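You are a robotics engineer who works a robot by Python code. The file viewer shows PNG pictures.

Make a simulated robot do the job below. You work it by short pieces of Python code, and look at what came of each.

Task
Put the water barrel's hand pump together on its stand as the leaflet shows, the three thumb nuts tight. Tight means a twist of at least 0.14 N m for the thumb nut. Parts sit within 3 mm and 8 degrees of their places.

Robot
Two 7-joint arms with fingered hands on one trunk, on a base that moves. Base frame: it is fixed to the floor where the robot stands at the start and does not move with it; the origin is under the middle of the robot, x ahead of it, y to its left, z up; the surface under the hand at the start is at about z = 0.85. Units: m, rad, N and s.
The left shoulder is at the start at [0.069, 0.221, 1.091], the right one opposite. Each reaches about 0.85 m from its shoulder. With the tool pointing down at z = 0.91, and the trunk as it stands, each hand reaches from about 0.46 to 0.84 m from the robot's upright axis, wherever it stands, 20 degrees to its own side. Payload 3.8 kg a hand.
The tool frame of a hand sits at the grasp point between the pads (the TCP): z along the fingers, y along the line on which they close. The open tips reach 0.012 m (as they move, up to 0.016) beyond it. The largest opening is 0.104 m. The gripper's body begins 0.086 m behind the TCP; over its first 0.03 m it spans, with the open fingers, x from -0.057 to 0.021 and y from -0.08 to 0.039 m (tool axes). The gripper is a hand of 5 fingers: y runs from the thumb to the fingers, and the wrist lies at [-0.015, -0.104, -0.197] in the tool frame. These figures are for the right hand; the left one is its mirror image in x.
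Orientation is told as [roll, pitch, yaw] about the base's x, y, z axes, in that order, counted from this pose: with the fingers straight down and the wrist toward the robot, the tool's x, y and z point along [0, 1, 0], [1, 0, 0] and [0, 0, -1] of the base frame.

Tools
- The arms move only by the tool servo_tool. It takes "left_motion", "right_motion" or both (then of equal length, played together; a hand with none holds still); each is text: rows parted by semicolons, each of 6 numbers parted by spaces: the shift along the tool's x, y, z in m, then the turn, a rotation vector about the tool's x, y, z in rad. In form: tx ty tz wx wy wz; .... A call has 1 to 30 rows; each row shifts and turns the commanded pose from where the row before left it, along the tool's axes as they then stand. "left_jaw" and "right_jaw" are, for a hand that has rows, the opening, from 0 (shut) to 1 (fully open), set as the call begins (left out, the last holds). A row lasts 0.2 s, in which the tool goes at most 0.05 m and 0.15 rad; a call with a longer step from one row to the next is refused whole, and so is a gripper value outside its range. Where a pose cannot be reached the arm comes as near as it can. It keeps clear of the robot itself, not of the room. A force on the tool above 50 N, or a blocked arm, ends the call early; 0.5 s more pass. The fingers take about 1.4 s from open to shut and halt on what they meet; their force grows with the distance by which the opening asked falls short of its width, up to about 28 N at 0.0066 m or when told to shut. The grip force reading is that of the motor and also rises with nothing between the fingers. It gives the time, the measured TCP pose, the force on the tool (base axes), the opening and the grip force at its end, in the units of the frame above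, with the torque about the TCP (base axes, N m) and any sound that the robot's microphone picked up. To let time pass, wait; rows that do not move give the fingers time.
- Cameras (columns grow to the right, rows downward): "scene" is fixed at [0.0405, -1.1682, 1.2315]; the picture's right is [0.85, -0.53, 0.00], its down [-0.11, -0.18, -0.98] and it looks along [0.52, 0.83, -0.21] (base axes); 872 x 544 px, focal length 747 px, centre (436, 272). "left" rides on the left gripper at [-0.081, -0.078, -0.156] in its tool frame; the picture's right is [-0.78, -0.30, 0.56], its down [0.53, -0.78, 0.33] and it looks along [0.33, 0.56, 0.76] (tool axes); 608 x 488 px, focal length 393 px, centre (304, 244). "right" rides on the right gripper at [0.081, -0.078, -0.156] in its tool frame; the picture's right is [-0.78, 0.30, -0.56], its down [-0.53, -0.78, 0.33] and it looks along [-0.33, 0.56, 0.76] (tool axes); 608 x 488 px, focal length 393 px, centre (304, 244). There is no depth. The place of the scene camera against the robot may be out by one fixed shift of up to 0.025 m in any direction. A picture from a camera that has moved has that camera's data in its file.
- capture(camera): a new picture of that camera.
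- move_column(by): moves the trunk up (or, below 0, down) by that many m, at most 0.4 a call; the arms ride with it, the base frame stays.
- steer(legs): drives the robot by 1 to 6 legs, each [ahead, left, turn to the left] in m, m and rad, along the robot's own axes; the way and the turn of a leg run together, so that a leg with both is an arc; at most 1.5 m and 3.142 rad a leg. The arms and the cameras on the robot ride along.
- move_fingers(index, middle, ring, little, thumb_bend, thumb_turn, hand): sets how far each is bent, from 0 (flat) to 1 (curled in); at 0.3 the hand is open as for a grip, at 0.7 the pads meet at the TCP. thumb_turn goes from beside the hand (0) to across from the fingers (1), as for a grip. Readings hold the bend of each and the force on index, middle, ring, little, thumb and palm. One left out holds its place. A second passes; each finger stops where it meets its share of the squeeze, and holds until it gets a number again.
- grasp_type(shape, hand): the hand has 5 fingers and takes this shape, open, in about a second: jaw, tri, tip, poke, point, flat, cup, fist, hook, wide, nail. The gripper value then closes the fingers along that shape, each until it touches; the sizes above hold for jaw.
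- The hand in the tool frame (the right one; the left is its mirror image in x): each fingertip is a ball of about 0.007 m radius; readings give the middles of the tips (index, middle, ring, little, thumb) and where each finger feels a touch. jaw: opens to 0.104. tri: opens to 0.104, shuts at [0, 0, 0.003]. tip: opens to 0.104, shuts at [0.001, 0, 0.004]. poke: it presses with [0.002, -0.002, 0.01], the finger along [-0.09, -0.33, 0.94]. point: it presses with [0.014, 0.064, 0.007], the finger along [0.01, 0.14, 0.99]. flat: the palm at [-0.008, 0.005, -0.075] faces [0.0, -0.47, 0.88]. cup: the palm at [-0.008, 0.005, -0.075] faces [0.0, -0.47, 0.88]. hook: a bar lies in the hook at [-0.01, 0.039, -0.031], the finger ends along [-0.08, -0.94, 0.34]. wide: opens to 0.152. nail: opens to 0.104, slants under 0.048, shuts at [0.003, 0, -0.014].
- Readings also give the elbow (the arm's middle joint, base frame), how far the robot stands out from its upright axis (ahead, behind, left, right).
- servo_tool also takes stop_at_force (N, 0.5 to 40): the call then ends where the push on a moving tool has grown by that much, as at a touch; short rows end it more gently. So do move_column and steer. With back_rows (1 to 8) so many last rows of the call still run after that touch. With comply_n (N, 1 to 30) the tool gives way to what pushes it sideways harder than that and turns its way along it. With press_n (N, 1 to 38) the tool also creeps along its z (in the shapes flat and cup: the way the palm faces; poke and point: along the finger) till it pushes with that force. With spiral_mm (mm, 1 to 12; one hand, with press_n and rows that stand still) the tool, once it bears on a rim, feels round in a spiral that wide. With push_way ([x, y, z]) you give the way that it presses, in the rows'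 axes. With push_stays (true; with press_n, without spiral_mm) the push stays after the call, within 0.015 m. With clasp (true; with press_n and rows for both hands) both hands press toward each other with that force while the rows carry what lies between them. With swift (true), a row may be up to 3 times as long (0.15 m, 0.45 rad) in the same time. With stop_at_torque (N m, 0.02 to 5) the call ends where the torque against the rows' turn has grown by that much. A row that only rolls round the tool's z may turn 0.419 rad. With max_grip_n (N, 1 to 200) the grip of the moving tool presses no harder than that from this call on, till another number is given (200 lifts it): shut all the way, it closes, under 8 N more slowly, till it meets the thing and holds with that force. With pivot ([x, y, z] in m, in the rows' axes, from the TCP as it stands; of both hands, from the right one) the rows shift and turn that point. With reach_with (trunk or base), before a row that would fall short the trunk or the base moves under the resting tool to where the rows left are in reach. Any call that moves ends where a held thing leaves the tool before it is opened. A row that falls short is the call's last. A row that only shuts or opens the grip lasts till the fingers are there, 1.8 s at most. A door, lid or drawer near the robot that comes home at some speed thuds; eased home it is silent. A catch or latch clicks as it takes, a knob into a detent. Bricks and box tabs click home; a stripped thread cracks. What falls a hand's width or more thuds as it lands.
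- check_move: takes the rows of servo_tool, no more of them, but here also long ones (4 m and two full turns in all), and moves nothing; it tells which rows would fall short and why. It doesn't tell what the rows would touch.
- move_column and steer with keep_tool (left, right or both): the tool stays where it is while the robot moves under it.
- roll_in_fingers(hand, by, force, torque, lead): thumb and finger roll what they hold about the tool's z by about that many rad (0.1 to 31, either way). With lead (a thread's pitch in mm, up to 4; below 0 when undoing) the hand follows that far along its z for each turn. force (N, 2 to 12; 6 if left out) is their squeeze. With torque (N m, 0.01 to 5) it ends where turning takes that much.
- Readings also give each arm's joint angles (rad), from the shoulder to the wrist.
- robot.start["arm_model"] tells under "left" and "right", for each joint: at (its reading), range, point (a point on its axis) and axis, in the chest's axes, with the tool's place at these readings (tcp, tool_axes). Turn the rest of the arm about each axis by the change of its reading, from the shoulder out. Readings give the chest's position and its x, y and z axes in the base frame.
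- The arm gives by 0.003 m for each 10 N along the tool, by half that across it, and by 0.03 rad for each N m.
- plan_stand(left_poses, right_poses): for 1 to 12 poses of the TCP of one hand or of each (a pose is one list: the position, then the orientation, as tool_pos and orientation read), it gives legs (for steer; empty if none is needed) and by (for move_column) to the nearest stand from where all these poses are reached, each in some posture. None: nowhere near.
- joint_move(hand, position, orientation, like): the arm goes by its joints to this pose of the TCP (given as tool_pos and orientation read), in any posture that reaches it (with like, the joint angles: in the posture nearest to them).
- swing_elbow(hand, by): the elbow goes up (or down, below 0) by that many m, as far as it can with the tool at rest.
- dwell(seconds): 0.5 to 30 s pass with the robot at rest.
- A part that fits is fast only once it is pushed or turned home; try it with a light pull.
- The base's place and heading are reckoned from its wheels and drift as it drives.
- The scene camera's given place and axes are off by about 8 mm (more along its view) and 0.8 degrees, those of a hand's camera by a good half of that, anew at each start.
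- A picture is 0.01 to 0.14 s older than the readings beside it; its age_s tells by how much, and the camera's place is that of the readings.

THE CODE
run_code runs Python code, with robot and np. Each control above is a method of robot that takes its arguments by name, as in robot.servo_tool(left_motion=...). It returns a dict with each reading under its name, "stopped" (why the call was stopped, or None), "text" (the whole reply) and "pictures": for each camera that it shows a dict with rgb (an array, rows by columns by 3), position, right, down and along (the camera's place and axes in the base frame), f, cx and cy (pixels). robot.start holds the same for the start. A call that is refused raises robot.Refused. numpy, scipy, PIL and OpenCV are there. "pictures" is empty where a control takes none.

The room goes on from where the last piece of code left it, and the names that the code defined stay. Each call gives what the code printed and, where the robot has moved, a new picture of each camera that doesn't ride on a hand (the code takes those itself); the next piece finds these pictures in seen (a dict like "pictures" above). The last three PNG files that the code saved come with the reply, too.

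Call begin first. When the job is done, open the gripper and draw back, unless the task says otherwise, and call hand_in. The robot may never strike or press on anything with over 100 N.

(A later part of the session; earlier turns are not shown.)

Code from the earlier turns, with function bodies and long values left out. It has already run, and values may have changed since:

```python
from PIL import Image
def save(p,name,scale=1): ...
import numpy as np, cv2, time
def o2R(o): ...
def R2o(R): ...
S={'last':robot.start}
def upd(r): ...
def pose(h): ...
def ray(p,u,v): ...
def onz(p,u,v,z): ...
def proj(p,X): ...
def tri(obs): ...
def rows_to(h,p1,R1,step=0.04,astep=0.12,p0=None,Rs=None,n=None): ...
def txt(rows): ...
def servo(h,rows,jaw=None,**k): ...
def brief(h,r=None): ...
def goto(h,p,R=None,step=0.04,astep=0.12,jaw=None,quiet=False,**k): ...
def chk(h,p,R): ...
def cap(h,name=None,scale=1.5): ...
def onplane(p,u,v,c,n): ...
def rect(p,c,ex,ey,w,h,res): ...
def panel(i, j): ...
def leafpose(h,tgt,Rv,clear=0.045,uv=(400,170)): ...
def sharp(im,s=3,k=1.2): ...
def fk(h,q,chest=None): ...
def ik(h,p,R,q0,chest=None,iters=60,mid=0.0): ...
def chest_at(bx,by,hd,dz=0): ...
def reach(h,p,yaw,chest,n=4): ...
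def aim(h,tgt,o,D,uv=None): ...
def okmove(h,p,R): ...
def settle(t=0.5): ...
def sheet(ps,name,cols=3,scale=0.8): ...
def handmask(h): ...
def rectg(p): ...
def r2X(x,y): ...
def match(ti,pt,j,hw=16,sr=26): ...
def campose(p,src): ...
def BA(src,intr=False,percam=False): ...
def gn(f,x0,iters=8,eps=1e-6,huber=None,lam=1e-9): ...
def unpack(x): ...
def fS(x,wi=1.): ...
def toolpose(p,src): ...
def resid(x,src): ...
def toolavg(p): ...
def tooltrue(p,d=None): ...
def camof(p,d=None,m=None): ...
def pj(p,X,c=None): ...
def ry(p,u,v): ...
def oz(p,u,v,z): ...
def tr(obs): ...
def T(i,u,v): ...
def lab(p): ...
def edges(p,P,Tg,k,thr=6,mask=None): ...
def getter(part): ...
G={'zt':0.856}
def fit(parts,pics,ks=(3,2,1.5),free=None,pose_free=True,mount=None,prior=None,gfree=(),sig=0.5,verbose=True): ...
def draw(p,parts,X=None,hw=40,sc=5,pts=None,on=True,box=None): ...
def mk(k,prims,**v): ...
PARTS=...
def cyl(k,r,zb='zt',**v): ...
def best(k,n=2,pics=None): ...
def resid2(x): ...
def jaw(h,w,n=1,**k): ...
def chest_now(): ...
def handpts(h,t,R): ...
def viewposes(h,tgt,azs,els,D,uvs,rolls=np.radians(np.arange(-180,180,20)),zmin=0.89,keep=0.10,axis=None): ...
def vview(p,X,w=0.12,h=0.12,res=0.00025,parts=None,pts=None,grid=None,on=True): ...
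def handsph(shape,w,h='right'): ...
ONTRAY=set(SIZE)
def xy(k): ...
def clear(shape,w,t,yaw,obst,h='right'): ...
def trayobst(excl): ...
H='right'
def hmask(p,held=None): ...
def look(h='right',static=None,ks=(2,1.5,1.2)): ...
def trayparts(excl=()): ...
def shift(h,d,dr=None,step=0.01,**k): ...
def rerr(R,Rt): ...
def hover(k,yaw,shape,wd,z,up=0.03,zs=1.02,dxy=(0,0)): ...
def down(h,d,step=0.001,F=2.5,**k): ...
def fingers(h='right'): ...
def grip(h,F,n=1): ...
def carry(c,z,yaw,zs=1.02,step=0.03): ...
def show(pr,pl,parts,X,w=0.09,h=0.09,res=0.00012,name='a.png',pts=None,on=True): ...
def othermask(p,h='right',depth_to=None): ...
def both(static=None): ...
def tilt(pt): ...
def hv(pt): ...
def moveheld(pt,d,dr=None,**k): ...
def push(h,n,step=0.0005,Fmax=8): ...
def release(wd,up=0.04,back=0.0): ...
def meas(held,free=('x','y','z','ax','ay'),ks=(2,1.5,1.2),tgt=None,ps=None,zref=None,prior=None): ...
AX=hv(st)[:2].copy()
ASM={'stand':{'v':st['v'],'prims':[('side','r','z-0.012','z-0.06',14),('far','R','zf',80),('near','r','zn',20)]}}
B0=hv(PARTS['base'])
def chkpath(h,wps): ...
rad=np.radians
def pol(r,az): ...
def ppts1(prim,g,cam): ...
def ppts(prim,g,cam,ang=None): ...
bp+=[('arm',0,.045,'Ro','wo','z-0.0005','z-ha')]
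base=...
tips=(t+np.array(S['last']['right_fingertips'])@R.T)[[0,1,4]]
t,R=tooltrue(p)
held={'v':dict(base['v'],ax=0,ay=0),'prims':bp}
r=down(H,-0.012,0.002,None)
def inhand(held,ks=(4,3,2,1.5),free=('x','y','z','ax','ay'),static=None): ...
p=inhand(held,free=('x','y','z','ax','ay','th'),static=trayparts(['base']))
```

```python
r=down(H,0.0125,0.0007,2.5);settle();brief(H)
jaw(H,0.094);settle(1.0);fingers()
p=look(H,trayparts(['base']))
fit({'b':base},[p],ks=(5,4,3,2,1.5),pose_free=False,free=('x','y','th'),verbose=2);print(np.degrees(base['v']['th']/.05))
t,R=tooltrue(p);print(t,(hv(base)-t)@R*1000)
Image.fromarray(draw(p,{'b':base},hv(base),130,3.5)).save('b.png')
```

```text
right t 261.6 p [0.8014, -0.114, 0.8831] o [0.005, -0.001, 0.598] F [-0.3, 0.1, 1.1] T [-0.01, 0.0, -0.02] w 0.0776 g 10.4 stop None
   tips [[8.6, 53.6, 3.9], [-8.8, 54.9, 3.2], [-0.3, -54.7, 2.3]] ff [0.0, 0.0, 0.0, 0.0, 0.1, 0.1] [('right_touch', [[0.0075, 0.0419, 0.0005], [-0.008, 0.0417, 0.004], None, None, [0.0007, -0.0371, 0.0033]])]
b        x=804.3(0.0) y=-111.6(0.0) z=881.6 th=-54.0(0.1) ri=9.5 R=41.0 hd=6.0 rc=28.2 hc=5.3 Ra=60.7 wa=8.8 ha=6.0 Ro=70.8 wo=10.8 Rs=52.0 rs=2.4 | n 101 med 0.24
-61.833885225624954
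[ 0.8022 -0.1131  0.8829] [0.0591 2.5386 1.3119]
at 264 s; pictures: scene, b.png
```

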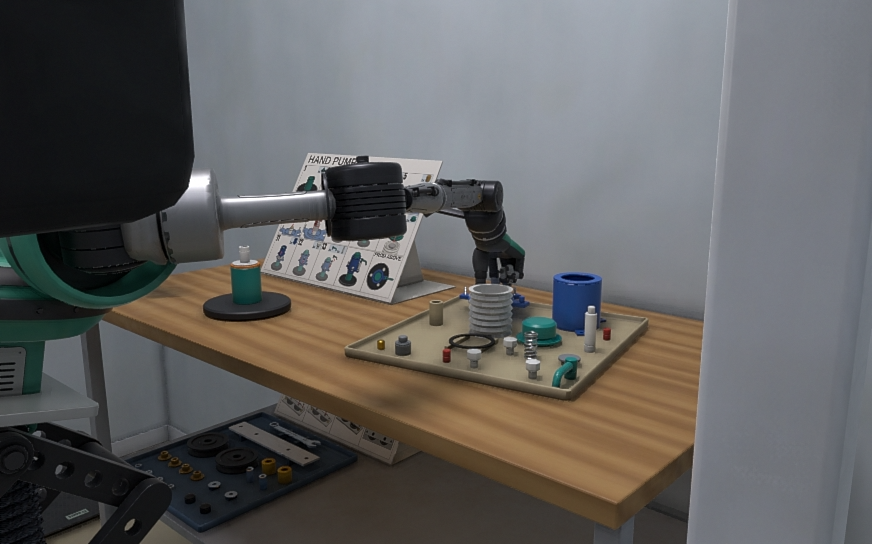

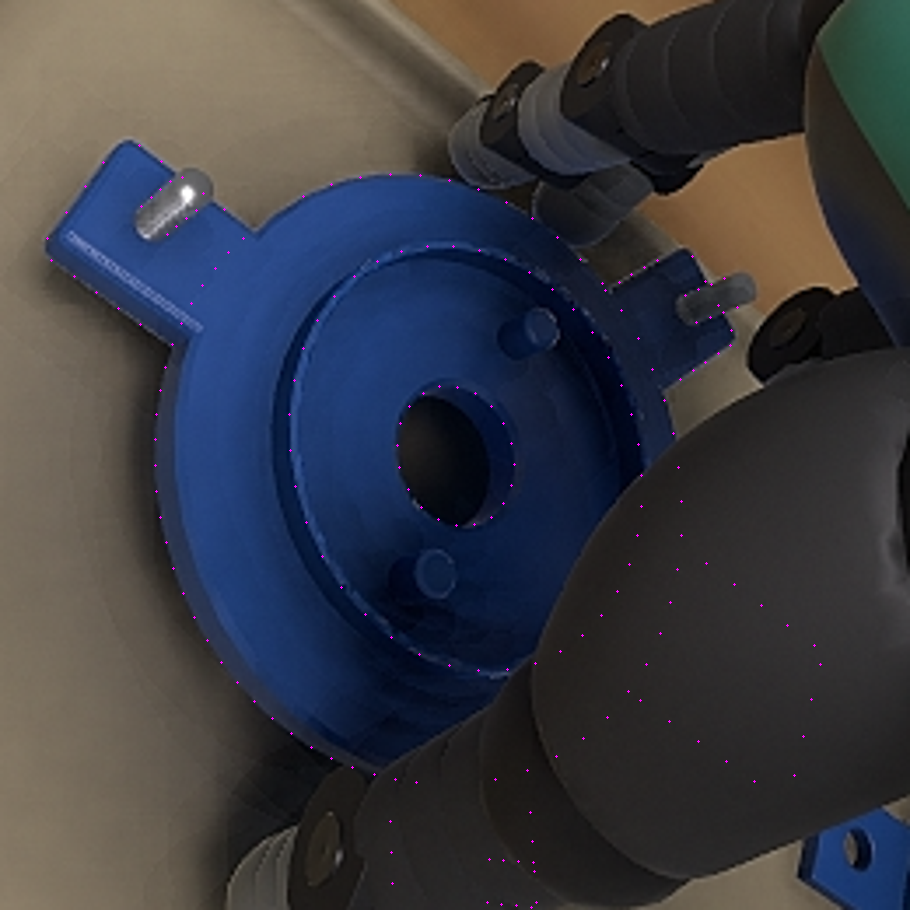

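```python
shift(H,[*(xy('base')-t[:2]),0.0013]);settle()
grip(H,5);settle(1.0);fingers()
grip(H,16);settle(1.0);fingers()
held={'v':dict(base['v'],ax=0,ay=0),'prims':bp}
p=inhand(held,free=('x','y','z','ax','ay','th'),static=trayparts(['base']))
r=down(H,-0.012,0.002,None);settle(1.5);brief(H);fingers()
held['v']['z']+=.012
p=inhand(held,free=('x','y','z','ax','ay','th'),static=trayparts(['base']))
Image.fromarray(draw(p,{'b':held},hv(held),130,3.5)).save('b.png')
```

```text
right t 266.9 p [0.8042, -0.111, 0.8848] o [0.005, 0.001, 0.598] F [0.2, 0.3, 0.5] T [0.04, 0.04, 0.0] w 0.0777 g 5.3 stop None
   tips [[9.2, 45.6, 4.4], [-9.1, 46.7, 4.1], [0.0, -44.8, 3.0]] ff [1.6, 2.5, 0.0, 0.0, 3.9, 0.0] [('right_touch', [[0.008, 0.0392, 0.0043], [-0.007, 0.0404, 0.0044], None, None, [0.0016, -0.039, 0.0029]])]
   tips [[9.2, 45.6, 4.4], [-9.1, 46.7, 4.1], [0.0, -44.8, 3.0]] ff [1.6, 2.6, 0.1, 0.0, 4.0, 0.0] [('right_touch', [[0.0077, 0.0405, 0.0037], [-0.0069, 0.0402, 0.0043], None, None, [0.0004, -0.0403, 0.0023]])]
right t 269.1 p [0.8043, -0.111, 0.8848] o [0.005, 0.001, 0.598] F [0.4, -0.2, 0.5] T [-0.05, 0.01, 0.03] w 0.0765 g 16.1 stop None
   tips [[8.6, 45.5, 4.2], [-8.3, 44.7, 3.6], [-0.3, -43.9, 3.4]] ff [5.7, 7.4, 0.0, 0.0, 12.9, 0.0] [('right_touch', [[0.0079, 0.0398, 0.0037], [-0.0068, 0.0412, 0.0032], None, None, [0.0013, -0.0392, 0.0025]])]
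   tips [[8.6, 45.5, 4.2], [-8.3, 44.7, 3.6], [-0.3, -43.9, 3.4]] ff [5.6, 7.3, 0.0, 0.1, 13.0, 0.0] [('right_touch', [[0.0079, 0.0406, 0.0041], [-0.0066, 0.041, 0.003], None, None, [0.0015, -0.0386, 0.0033]])]
in hand mm [0.5 1.5 3.1] tilt [-0.3 -0.2] th -58.3
right t 273.1 p [0.8049, -0.1118, 0.8957] o [0.005, 0.001, 0.598] F [0.6, -0.4, 0.2] T [0.03, -0.01, -0.03] w 0.0765 g 15.6 stop None
   tips [[8.6, 45.5, 4.2], [-8.3, 44.7, 3.6], [-0.3, -43.9, 3.4]] ff [5.7, 7.4, 0.0, 0.0, 13.0, 0.1] [('right_touch', [[0.0074, 0.0396, 0.0044], [-0.0073, 0.041, 0.0043], None, None, [0.0012, -0.0396, 0.0036]])]
in hand mm [0.5 1.5 3.3] tilt [ 0.1 -0.2] th -58.7
at 273 s; pictures: scene, b.png
```

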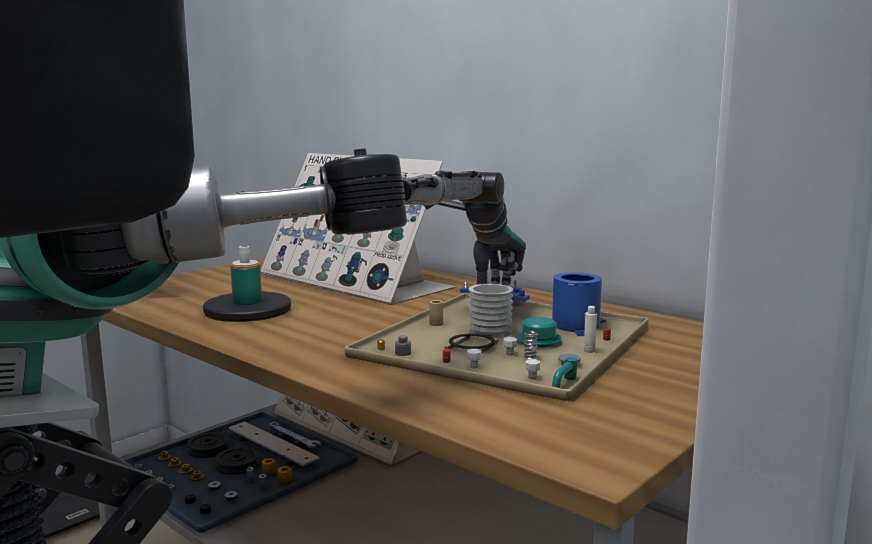

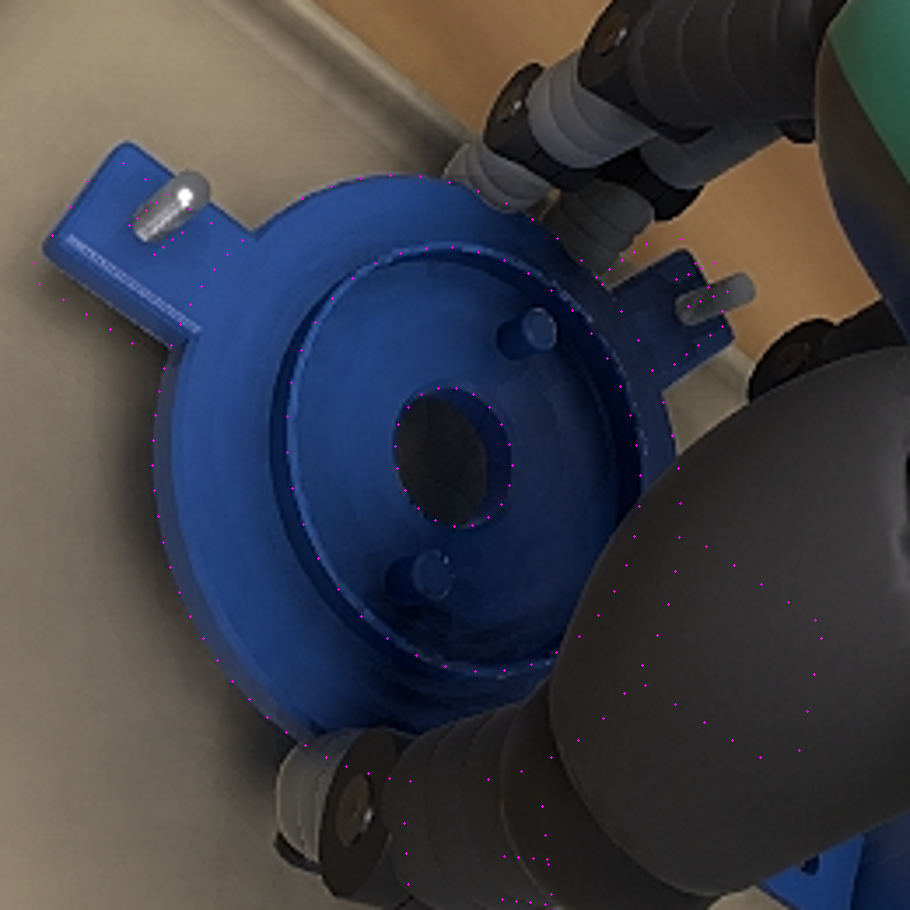

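```python
ONTRAY.discard('base')
def place_model(held):
    t,R=pose(H);c=t+R@held['loc']
    for n,v in zip('xyz',c): held['v'][n]=v
carry(AX-(o2R([0,0,rad(29.3)])@held['loc'])[:2],1.008,rad(29.3),zs=1.03,step=0.025);fingers()
place_model(held);held['v'].update(th=rad(-67)*.05,ax=0,ay=0)
pr,pl=meas(held,('x','y','z','ax','ay','th'),ks=(2.5,2,1.5,1.2));print(np.degrees(held['v']['th']/.05))
show(pr,pl,{'h':held},[*AX,0.985],.15,.13,.00018)
```

```text
right t 282.1 p [0.4408, 0.1574, 1.0077] o [-0.005, 0.0, 0.515] F [-0.4, -0.6, -0.7] T [-0.02, 0.01, 0.02] w 0.0731 g 16.2 stop None
   tips [[7.8, 45.4, 4.0], [-8.3, 45.2, 3.2], [0.2, -44.1, 2.8]] ff [6.9, 7.9, 0.1, 0.0, 14.0, 0.1] [('right_touch', [[0.008, 0.0402, 0.0042], [-0.0077, 0.0404, 0.0034], None, None, [0.0006, -0.039, 0.0033]])]
h        x=441.3(0.1) y=159.3(0.1) z=1005.5(0.1) th=-58.0(0.1) ri=9.5 R=41.0 hd=6.0 rc=28.2 hc=5.3 Ra=60.7 wa=8.8 ha=6.0 Ro=70.8 wo=10.8 Rs=52.0 rs=2.4 ax=0.7(0.1) ay=1.0(0.1) | n 183 med 0.31
   tilt deg [0.82 1.13] off mm [-1.05  1.65] in hand [1.  1.  2.4]
-66.46750040566985
at 282 s; pictures: scene, a.png
```

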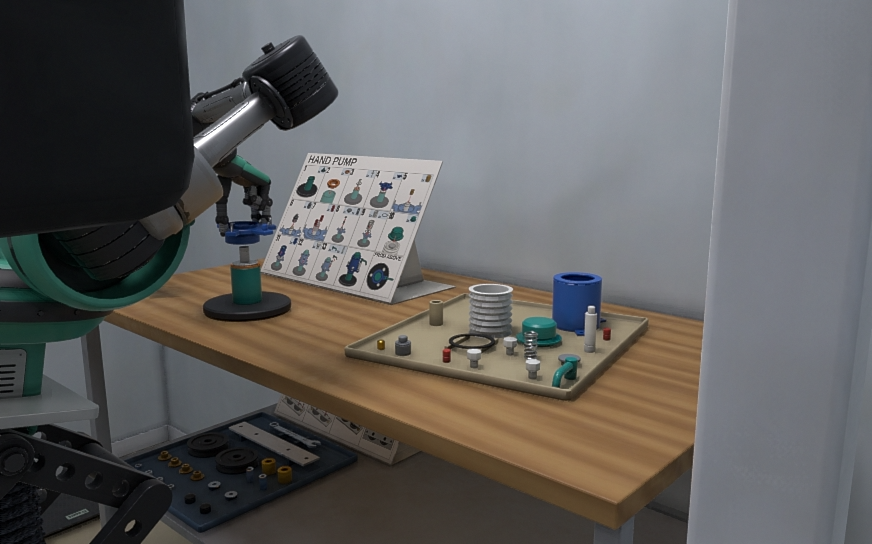

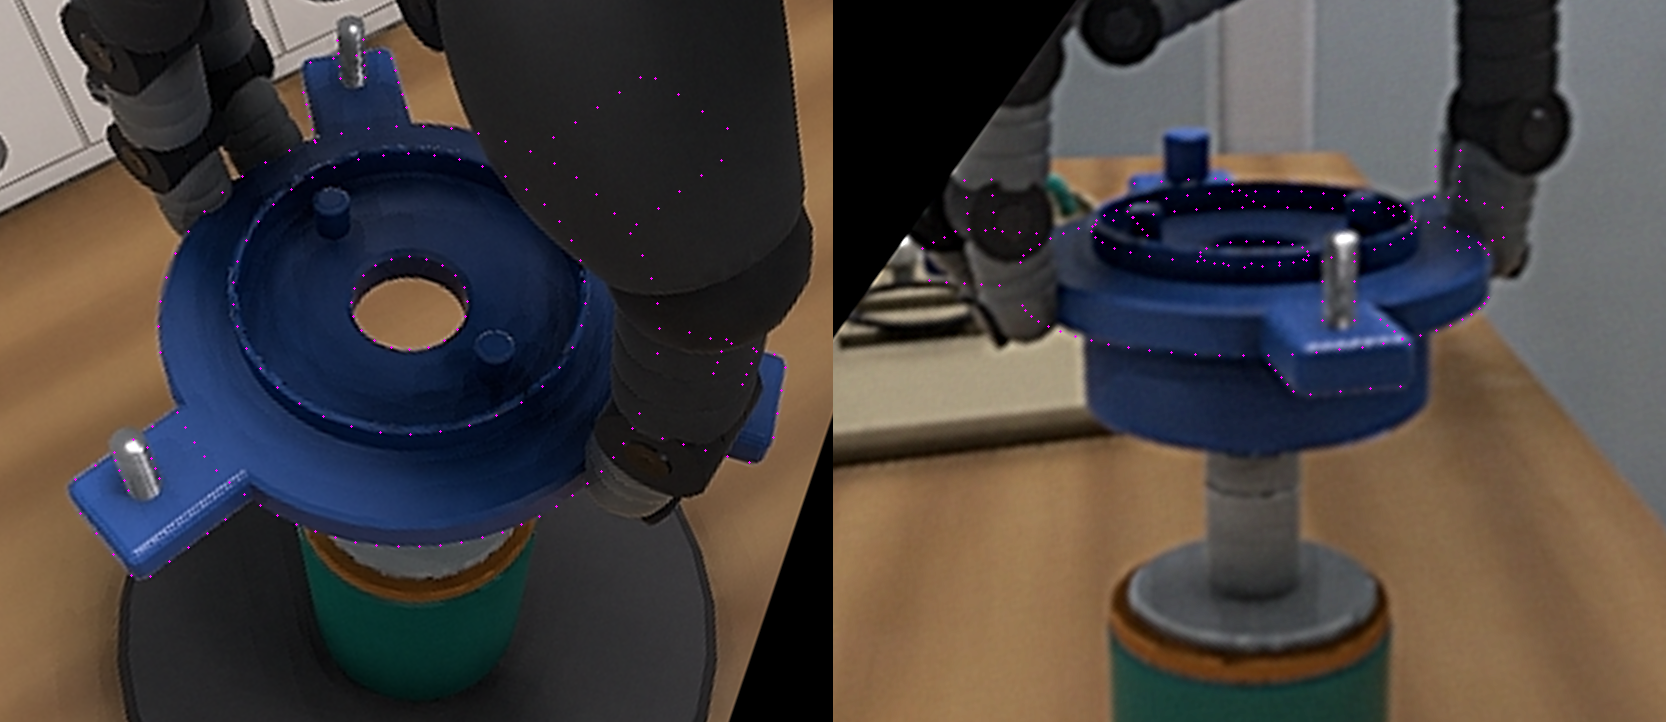

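```python
held['v'].update(rk=.031,hk=.026);held['prims']=bp+[('side','rk','z-0.016','z-hk+0.001',6),('near','rk','z-hk',30)]
meas(held,('x','y','z','ax','ay','th','rk','hk'),ps=(pr,pl))
moveheld(held,[*(AX-hv(held)[:2]),0],-tilt(held),step=0.003)
r=down(H,0.024,0.003,3);settle();held['v']['z']-=0.024
pr,pl=meas(held,('x','y','z','ax','ay','th'));fingers()
tubeM={'v':dict(x=AX[0],y=AX[1],z=.970,r=.009,ri=.0066),'prims':[('all','r','z',20),('all','ri','z',16)]}
show(pr,pl,{'h':held,'t':tubeM},[*AX,0.965],.11,.10,.00014)
```

```text
h        x=441.3(0.0) y=159.3(0.1) z=1005.5(0.1) th=-58.0(0.1) ri=9.5 R=41.0 hd=6.0 rc=28.2 hc=5.3 Ra=60.7 wa=8.8 ha=6.0 Ro=70.8 wo=10.8 Rs=52.0 rs=2.4 ax=0.7(0.1) ay=1.0(0.1) rk=30.6(0.1) hk=25.9(0.2) | n 217 med 0.30
   tilt deg [0.81 1.19] off mm [-1.07  1.66] in hand [1.  1.  2.4]
h        x=441.9(0.0) y=157.3(0.1) z=981.8(0.1) th=-58.3(0.1) ri=9.5 R=41.0 hd=6.0 rc=28.2 hc=5.3 Ra=60.7 wa=8.8 ha=6.0 Ro=70.8 wo=10.8 Rs=52.0 rs=2.4 ax=-0.4(0.1) ay=-0.4(0.1) rk=30.6 hk=25.9 | n 241 med 0.58
   tilt deg [-0.51 -0.47] off mm [-0.45 -0.33] in hand [1.3 1.  1.3]
   tips [[7.8, 45.4, 4.0], [-8.3, 45.2, 3.2], [0.2, -44.1, 2.8]] ff [7.0, 7.9, 0.0, 0.0, 14.1, 0.0] [('right_touch', [[0.0082, 0.0394, 0.0032], [-0.0072, 0.0411, 0.004], None, None, [0.0011, -0.0383, 0.0034]])]
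at 286 s; pictures: scene, a.png
```

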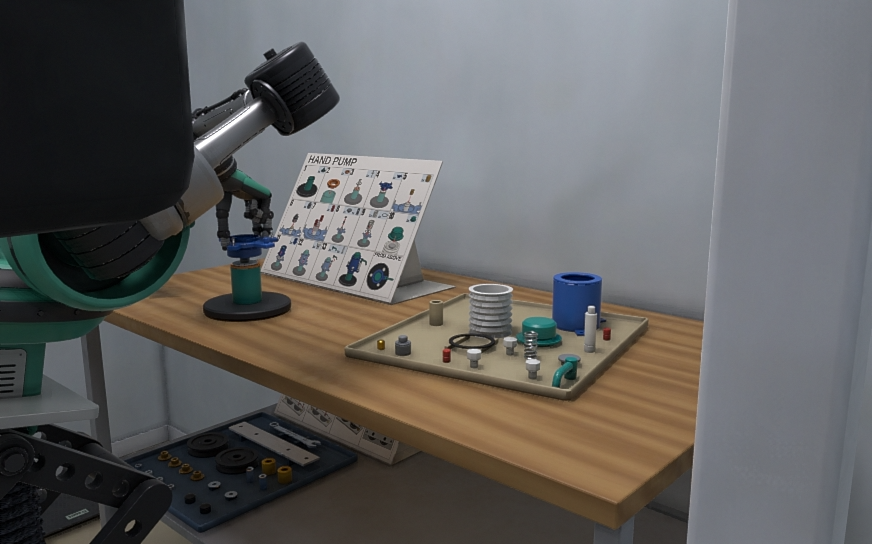

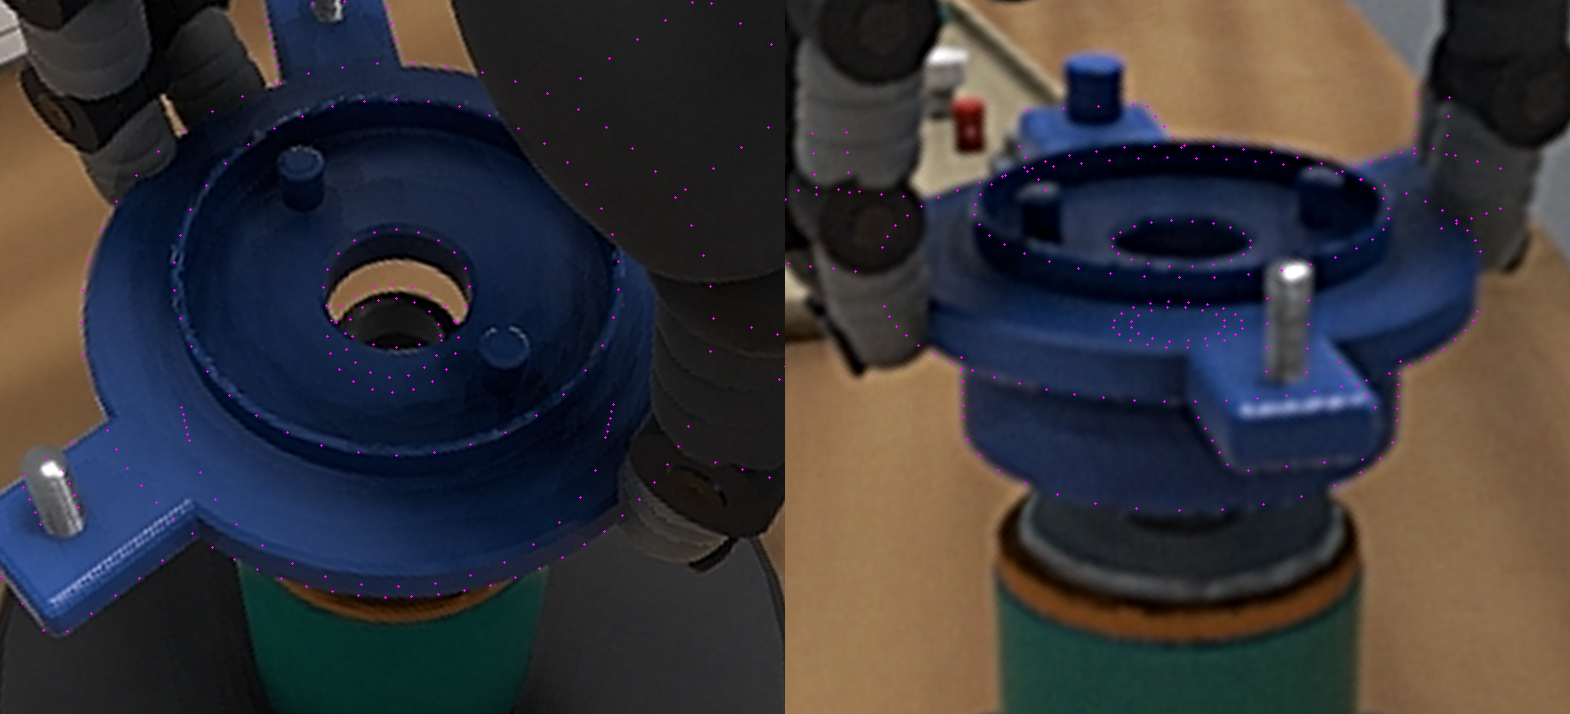

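```python
fit0=fit
def fitj(parts,static,pics,free,ks=(2,1.5,1.2),verbose=2,prior=None):
    # static parts: parameters moved into numbers so that they are not fitted
    st={}
    for k,pt in static.items():
        st['_'+k]={'v':Frozen(pt['v']),'prims':pt['prims']}
    import io,contextlib
    b=io.StringIO()
    with contextlib.redirect_stdout(b): fit({**parts,**st},pics,ks=ks,free=free,verbose=verbose,prior=prior)
    for l in b.getvalue().split('\n'):
        if l and not l.startswith('_'): print(' '.join(w for w in l.split() if '=' not in w or '(' in w))
class Frozen(dict):
    def __contains__(s,k): return False
def getter(part):
    v=part['v']
    def g(n):
        if not isinstance(n,str): return n
        return v[n] if dict.__contains__(v,n) else eval(n,{},{**G,**dict(v.items())})
    return g
def meas(held,free=('x','y','z','ax','ay'),ks=(2,1.5,1.2),tgt=None,ps=None,zref=None,prior=None):
    pr,pl=ps or both()
    if ks[0]>2: fit({'h':held},[pr,pl],ks=ks[:-2],pose_free=False,free=free,verbose=False,prior=prior)
    fitj({'h':held},ASM,[pr,pl],free,ks=(2,1.5,1.2),prior=prior)
    c=hv(held);tl=tilt(held);tgt=AX if tgt is None else tgt
    if zref is not None: c=c+np.cross(tl,[0,0,zref])
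    held['loc']=(hv(held)-tooltrue(pr)[0])@tooltrue(pr)[1];held['off']=c[:2]-tgt
    print('   tilt deg',np.degrees(tl[:2]).round(2),'off mm',(held['off']*1000).round(2),'in hand',(held['loc']*1000).round(1),'d',(pr['d'][:3]*1000).round(1),(pl['d'][:3]*1000).round(1))
    return pr,pl
meas(held,('x','y','z','ax','ay','th'),ps=(pr,pl))
moveheld(held,[*(-held['off']),-0.002])
pr,pl=meas(held,('x','y','z','ax','ay','th'))
```

```text
h x=442.0(0.1) y=157.0(0.1) z=981.6(0.2) th=-58.4(0.1) ax=-0.6(0.1) ay=-0.2(0.1) | n 248 med 0.40
   tilt deg [-0.69 -0.27] off mm [-0.43 -0.58] in hand [1.1 0.9 1.9] d [ 0.3 -0.1  0.8] [-1.1 -0.  -0.8]
h x=442.2(0.1) y=157.5(0.1) z=979.6(0.2) th=-58.4(0.1) ax=-0.7(0.1) ay=-0.5(0.1) | n 247 med 0.36
   tilt deg [-0.8  -0.53] off mm [-0.19 -0.1 ] in hand [1.  0.9 1.8] d [-0.6 -0.2  0.3] [-1.2 -0.  -0.6]
at 287 s; pictures: scene
```

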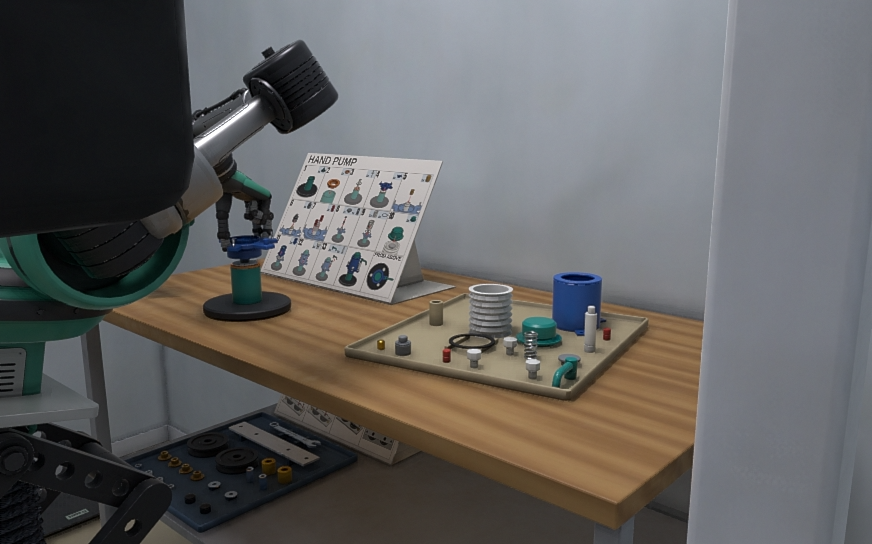

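```python
def sound(r): return [l for l in r['text'].split('\n') if any(w in l.lower() for w in('sound','click','heard','thud','crack'))]
moveheld(held,[*(-held['off']),0],-tilt(held)*0.6)
z0=pose(H)[0][2]
r=down(H,0.036,0.0012,3);print(sound(r));settle();brief(H);held['v']['z']-=z0-pose(H)[0][2]
pr,pl=meas(held,('x','y','z','ax','ay','th'),ks=(3,2,1.5));fingers()
show(pr,pl,{'h':held},[*AX,0.945],.11,.10,.00014)
```

```text
[]
right t 294.5 p [0.4434, 0.1553, 0.9505] o [-0.016, -0.006, 0.515] F [0.1, 0.5, 0.0] T [-0.01, 0.01, 0.01] w 0.075 g 16.2 stop None
h x=443.2(0.1) y=157.6(0.1) z=948.9(0.2) th=-58.5(0.1) ax=-0.6(0.1) ay=0.1(0.1) | n 232 med 0.38
   tilt deg [-0.67  0.12] off mm [ 0.77 -0.05] in hand [1.3 0.8 1.7] d [-0.5  0.4  0. ] [-1.3 -0.1 -0.4]
   tips [[8.2, 45.8, 5.3], [-9.8, 44.8, 3.8], [-0.1, -44.5, 3.3]] ff [6.7, 7.3, 0.0, 0.0, 13.4, 0.0] [('right_touch', [[0.0077, 0.0398, 0.0052], [-0.0071, 0.0409, 0.0039], None, None, [0.0006, -0.0384, 0.0032]])]
at 295 s; pictures: scene, a.png
```

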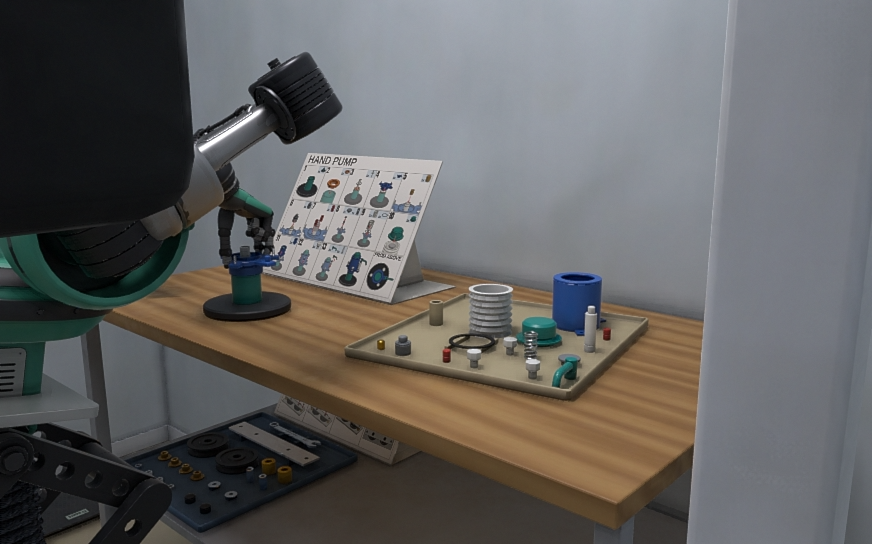

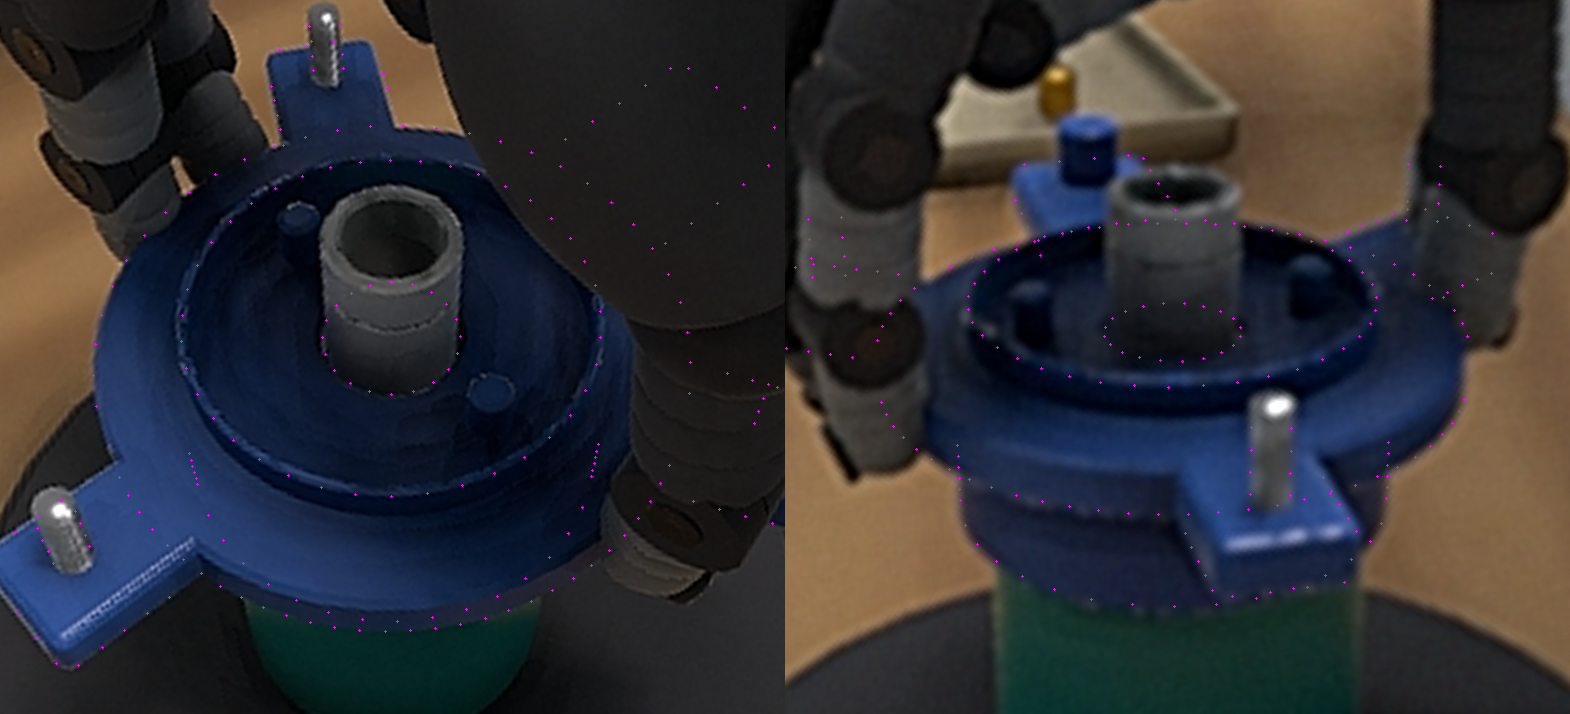

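```python
push(H,10,0.0007,9)
pr,pl=meas(held,('x','y','z','ax','ay','th'));fingers()
```

```text
z 0.9503 F [-0.3, -0.2, 0.9] w 0.075 [] 
  z 0.9501 F [-1.1, 0.6, 1.8] w 0.075 [] 
  z 0.9498 F [-1.0, -0.6, 4.8] w 0.075 [] 
  z 0.9497 F [-0.2, -1.0, 4.3] w 0.0737 [] 
  z 0.9494 F [-0.1, -0.6, 6.5] w 0.0738 [] 
  z 0.9494 F [-0.3, -0.7, 5.7] w 0.0738 [] 
  z 0.9489 F [-0.2, -2.0, 9.3] w 0.0737 [] 
h x=442.9(0.1) y=157.3(0.1) z=949.0(0.2) th=-58.4(0.1) ax=-0.4(0.1) ay=-0.0(0.1) | n 229 med 0.44
   tilt deg [-0.44 -0.01] off mm [ 0.49 -0.28] in hand [1.3 1.  0.5] d [0.3 0.  0.1] [-0.2  0.3 -0.5]
   tips [[8.7, 45.9, 4.1], [-9.8, 44.8, 3.8], [0.1, -43.7, 2.2]] ff [6.4, 7.7, 0.0, 0.0, 14.5, 0.0] [('right_touch', [[0.0083, 0.0399, 0.004], [-0.007, 0.0408, 0.004], None, None, [0.0004, -0.0383, 0.0022]])]
at 300 s; pictures: scene
```

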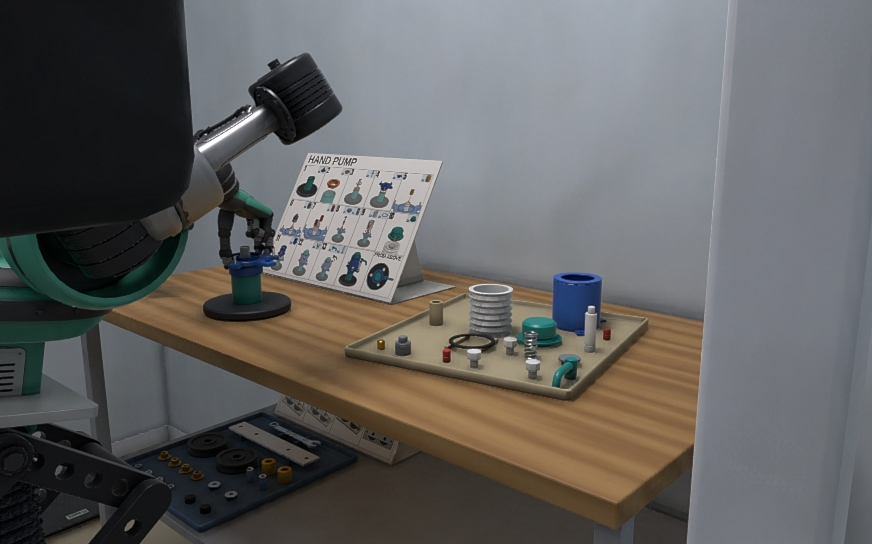

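```python
for i in range(9):
    t,R=pose(H);r=servo(H,[np.r_[R.T@[0,0,0.0008],0,0,0]]+[np.zeros(6)]*2);print(r['right_tool_pos'],r['right_force'],sound(r))
    if r['right_force'][2]<-4: break
pr,pl=meas(held,('x','y','z','ax','ay','th'),ks=(3,2,1.5))
```

```text
[0.4421, 0.1561, 0.949] [-0.1, -1.7, 6.6] []
[0.4421, 0.156, 0.9493] [0.2, -0.4, 5.9] []
[0.4421, 0.1561, 0.9492] [0.3, 0.0, 5.7] []
[0.4413, 0.1549, 0.9499] [-0.2, -0.4, 3.2] []
[0.4413, 0.155, 0.9501] [0.5, -0.4, 1.9] []
[0.4416, 0.1564, 0.9496] [-0.5, 0.2, 1.5] []
[0.4417, 0.1567, 0.95] [0.1, -0.8, -1.3] []
[0.4424, 0.1571, 0.9514] [0.7, -0.4, 0.3] []
[0.4418, 0.1551, 0.9518] [0.2, 0.0, -1.2] []
h x=442.7(0.1) y=157.3(0.1) z=950.3(0.2) th=-58.2(0.1) ax=-0.2(0.1) ay=0.1(0.1) | n 236 med 0.45
   tilt deg [-0.28  0.11] off mm [ 0.3  -0.29] in hand [1.4 0.9 1.9] d [-0.4 -0.3 -0. ] [-0.   0.4 -0.7]
at 306 s; pictures: scene
```

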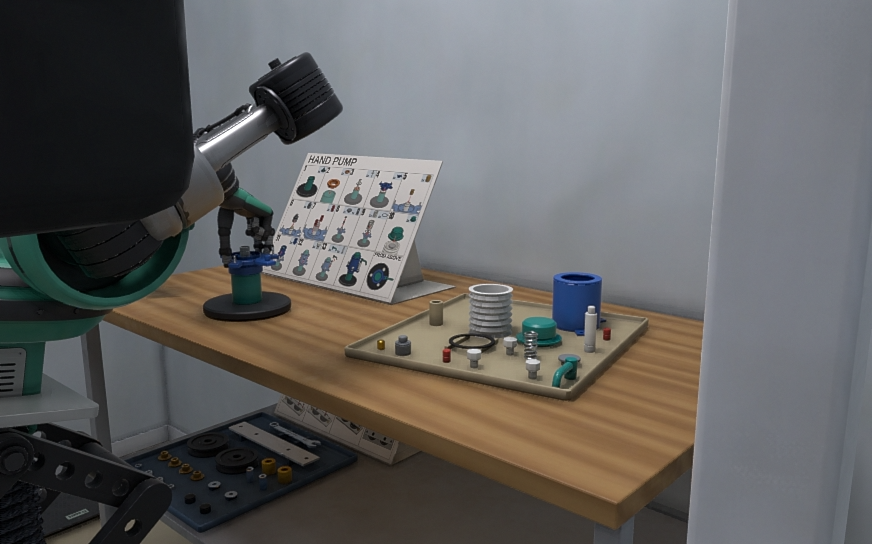

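```python
r=down(H,0.004,0.0005,2.5);settle();brief(H)
release(0.094,0.02)
pr,pl=meas(held,('x','y','z','ax','ay','th'),ks=(3,2,1.5))
jaw(H,0.062);settle(1.0);fingers()
t,R=tooltrue(pr);shift(H,[*(hv(held)[:2]-t[:2]),0],rerr(R,o2R([0,0,rad(29.3)])));settle()
r=down(H,0.014,0.001,3);brief(H);fingers()
```

```text
right t 309.1 p [0.4421, 0.155, 0.9505] o [-0.014, -0.004, 0.515] F [-0.1, -0.1, 0.3] T [-0.01, 0.05, 0.0] w 0.0744 g 15.9 stop None
   tips [[9.9, 49.9, 5.6], [-8.0, 53.9, 3.6], [0.1, -54.5, 3.6]] ff [0.0, 0.0, 0.1, 0.0, 0.0, 0.1] [('right_touch', [[0.0082, 0.04, 0.0035], [-0.0072, 0.0404, 0.0036], None, None, [0.0008, -0.0388, 0.0034]])]
right t 313.5 p [0.4416, 0.1551, 0.9695] o [-0.016, -0.005, 0.515] F [-0.2, -0.1, -0.7] T [-0.01, 0.01, 0.0] w 0.0952 g 0.0 stop None
h x=442.7(0.1) y=157.6(0.1) z=948.5(0.2) th=-58.5(0.1) ax=-0.2(0.1) ay=0.2(0.1) | n 304 med 0.34
   tilt deg [-0.23  0.19] off mm [0.36 0.02] in hand [ 2.   1.3 21.7] d [0.1 0.1 0.4] [-0.5  0.3 -0.6]
   tips [[7.8, 38.3, 4.2], [-9.0, 37.6, 4.7], [-0.5, -38.8, 3.3]] ff [0.0, 0.0, 0.0, 0.0, 0.0, 0.0] [('right_touch', [[0.0082, 0.04, 0.0035], [-0.0072, 0.0404, 0.0036], None, None, [0.0008, -0.0388, 0.0034]])]
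right t 319.7 p [0.4428, 0.1578, 0.9609] o [0.0, -0.004, 0.516] F [-0.1, -0.4, 1.7] T [0.01, -0.07, -0.05] w 0.0632 g 0.1 stop stopped in row 11 (right hand): the force on the tool changed by as much as was asked; the commanded pose now lies on the row's line, as far along as the tool got
   tips [[7.8, 38.3, 4.2], [-9.0, 37.6, 4.7], [-0.5, -38.8, 3.3]] ff [0.0, 1.2, 0.0, 0.0, 0.1, 0.1] [('right_touch', [None, [-0.0082, 0.0364, 0.0119], None, None, None])]
at 320 s; pictures: scene
```

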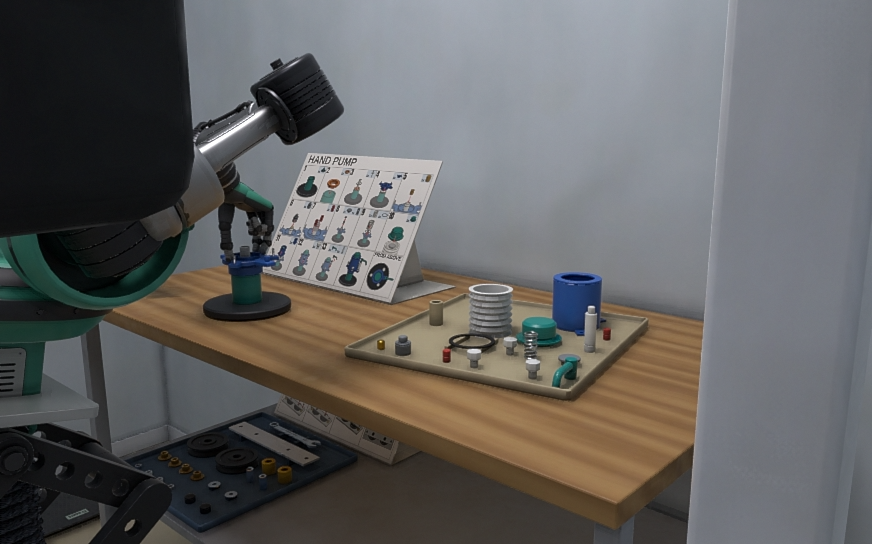

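```python
for i in range(12):
    t,R=pose(H);r=servo(H,[np.r_[R.T@[0,0,-0.001],0,0,0]]+[np.zeros(6)]*2);print(r['right_tool_pos'],r['right_force'],r['right_finger forces'],sound(r))
    if r['right_force'][2]>17 or r['stopped']: break
pr,pl=meas(held,('x','y','z','ax','ay','th'));fingers()
down(H,-0.012,0.002,None);down(H,-0.03,0.006,None);settle();brief(H)
pr,pl=meas(held,('x','y','z','ax','ay','th'))
show(pr,pl,{'h':held},[*AX,0.945],.14,.10,.00018,on=False)
```

```text
[0.4427, 0.1579, 0.9609] [-0.1, 0.8, 1.0] [0.1, 1.2, 0.1, 0.0, 0.1, 0.1] []
[0.4427, 0.1578, 0.9606] [-0.3, -0.1, 3.0] [0.0, 2.7, 0.1, 0.0, 0.6, 0.0] []
[0.4424, 0.1591, 0.9601] [0.4, -1.3, 5.5] [0.0, 4.1, 0.1, 0.1, 1.0, 0.0] []
[0.4424, 0.1592, 0.9603] [0.1, -0.2, 6.5] [0.0, 4.9, 0.0, 0.0, 1.3, 0.1] []
[0.4424, 0.1592, 0.9602] [-0.7, 0.7, 7.6] [0.0, 6.5, 0.0, 0.1, 1.9, 0.0] []
[0.4421, 0.159, 0.9601] [-0.4, -0.4, 9.9] [0.1, 7.7, 0.0, 0.0, 2.4, 0.1] []
[0.4424, 0.1594, 0.9603] [0.8, -1.0, 12.1] [0.0, 9.3, 0.0, 0.0, 2.7, 0.0] []
[0.442, 0.1591, 0.9601] [0.4, -0.4, 13.4] [0.0, 10.3, 0.0, 0.0, 3.1, 0.0] []
[0.4424, 0.1591, 0.9598] [-0.5, -0.5, 15.0] [0.0, 10.9, 0.1, 0.0, 3.5, 0.0] []
[0.4421, 0.1591, 0.9598] [0.4, 0.2, 17.0] [0.1, 11.2, 0.0, 0.1, 5.8, 0.0] []
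[0.442, 0.159, 0.9597] [-2.3, -1.3, 16.5] [2.8, 8.0, 0.1, 0.1, 7.0, 0.1] []
[0.442, 0.1591, 0.9593] [-0.2, -0.4, 17.8] [1.7, 8.7, 0.0, 0.0, 7.0, 0.1] []
h x=443.1(0.1) y=158.3(0.1) z=948.3(0.2) th=-58.7(0.1) ax=-0.5(0.1) ay=0.4(0.1) | n 249 med 0.33
   tilt deg [-0.55  0.43] off mm [0.7  0.64] in hand [-0.2  0.2 11.2] d [-0.  -0.6  0.2] [-0.7  0.2 -0.2]
   tips [[9.5, 36.4, 3.5], [-9.1, 33.3, 2.5], [-0.3, -36.9, 1.5]] ff [1.7, 8.7, 0.0, 0.0, 7.0, 0.1] [('right_touch', [[0.0078, 0.0373, 0.011], [-0.0104, 0.0308, 0.0094], None, None, [-0.0002, -0.0366, 0.0092]])]
right t 333.3 p [0.4421, 0.158, 0.9912] o [-0.001, -0.003, 0.516] F [0.9, 0.0, -0.2] T [-0.01, 0.02, 0.02] w 0.0621 g 0.2 stop None
h x=443.0(0.1) y=158.2(0.1) z=948.3(0.2) th=-58.5(0.1) ax=-0.5(0.1) ay=0.2(0.1) | n 332 med 0.35
   tilt deg [-0.56  0.25] off mm [0.62 0.62] in hand [ 0.5 -0.4 43.8] d [0.2 0.5 0.5] [-0.1  0.3 -0.4]
at 333 s; pictures: scene, a.png
```

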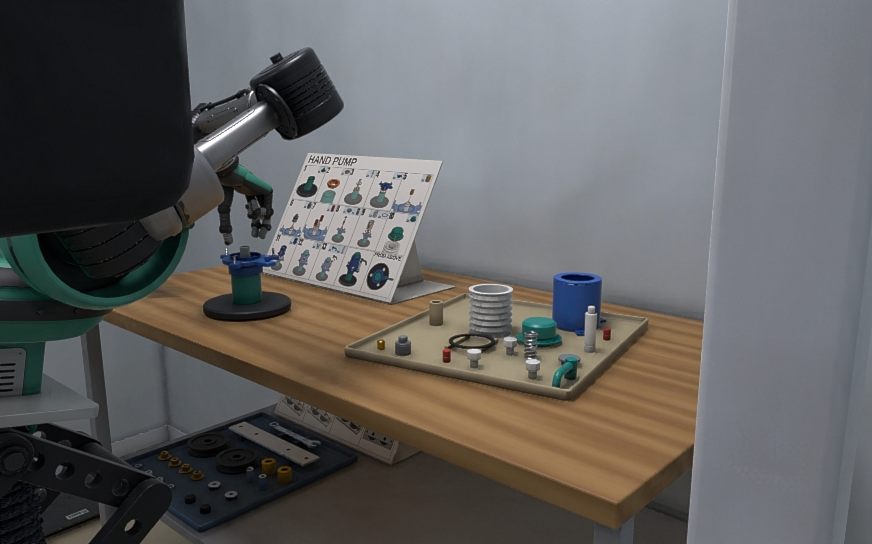

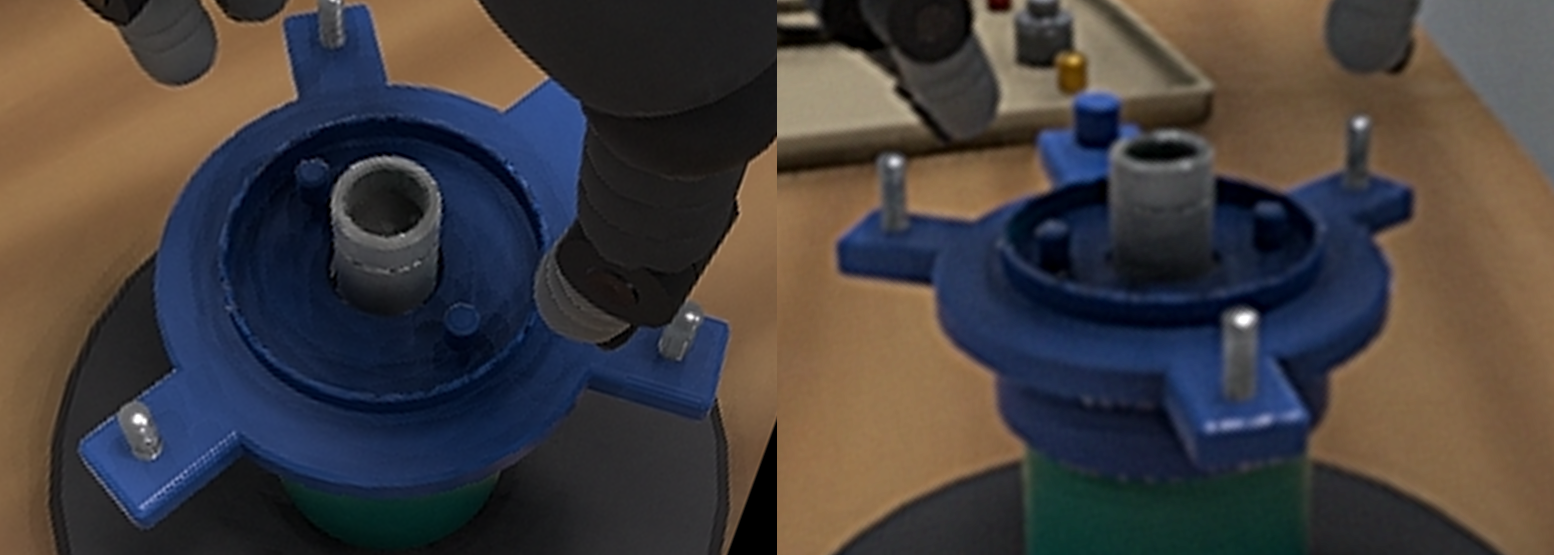

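```python
BASE={'v':dict(held['v']),'prims':[pr_ for pr_ in held['prims'] if pr_[:2]!=('all','ri') and pr_[0]!='side']}
tubeM={'v':dict(x=AX[0],y=AX[1],z=.970,r=.009,ri=.0066),'prims':[('far','r','z-0.0003',16),('all','ri','z',16),('side','r','z-0.002','z-0.016',8)]}
fit({'t':tubeM},[pr,pl],pose_free=False,verbose=2)
ASM['base']=BASE
show(pr,pl,{'t':tubeM},[*AX,0.962],.04,.04,.00006,name='b.png')
p=hover('brass',0.6,'tip',0.024,0.8703,up=0.02)
r=down(H,tooltrue(p)[0][2]-0.8703,0.002,2.5);settle();brief(H);fingers()
p=look(H,trayparts());t,R=tooltrue(p);print('part in tool frame',(hv(PARTS['brass'])-t)@R*1000)
Image.fromarray(draw(p,{'o':PARTS['brass']},t,60,6)).save('a.png')
```

```text
t        x=443.1(0.1) y=157.9(0.1) z=970.1(0.1) r=9.1(0.1) ri=6.8(0.1) | n 79 med 0.28
hover err mm [0.65 0.77 0.25] mrad [ 4.3 -0.5  2.8] d [ 0.2  0.3  0.3  0.  -0.4 -0.3]
hover err mm [-0.25 -0.09 -0.37] mrad [ 4.4 -0.1  2.8] d [ 0.3  0.2  0.1 -0.1 -0.1  0.2]
right t 341.3 p [0.5402, -0.1954, 0.8908] o [-0.004, 0.003, 0.597] F [-0.1, 0.5, 0.5] T [0.0, -0.01, 0.01] w 0.0253 g 0.0 stop None
right t 344.3 p [0.5395, -0.1956, 0.87] o [-0.004, 0.003, 0.597] F [-0.5, 0.2, 0.2] T [0.02, 0.01, -0.01] w 0.0253 g 0.0 stop None
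   tips [[0.2, 19.4, 4.5], [-9.2, -2.8, -48.0], [0.5, -19.8, 2.8]] ff [0.0, 0.1, 0.0, 0.0, 0.0, 0.1] [('right_touch', [[0.0078, 0.0373, 0.011], [-0.0104, 0.0308, 0.0094], None, None, [-0.0002, -0.0366, 0.0092]])]
part in tool frame [-0.1729  0.3101  2.5258]
at 344 s; pictures: scene, b.png, a.png
```

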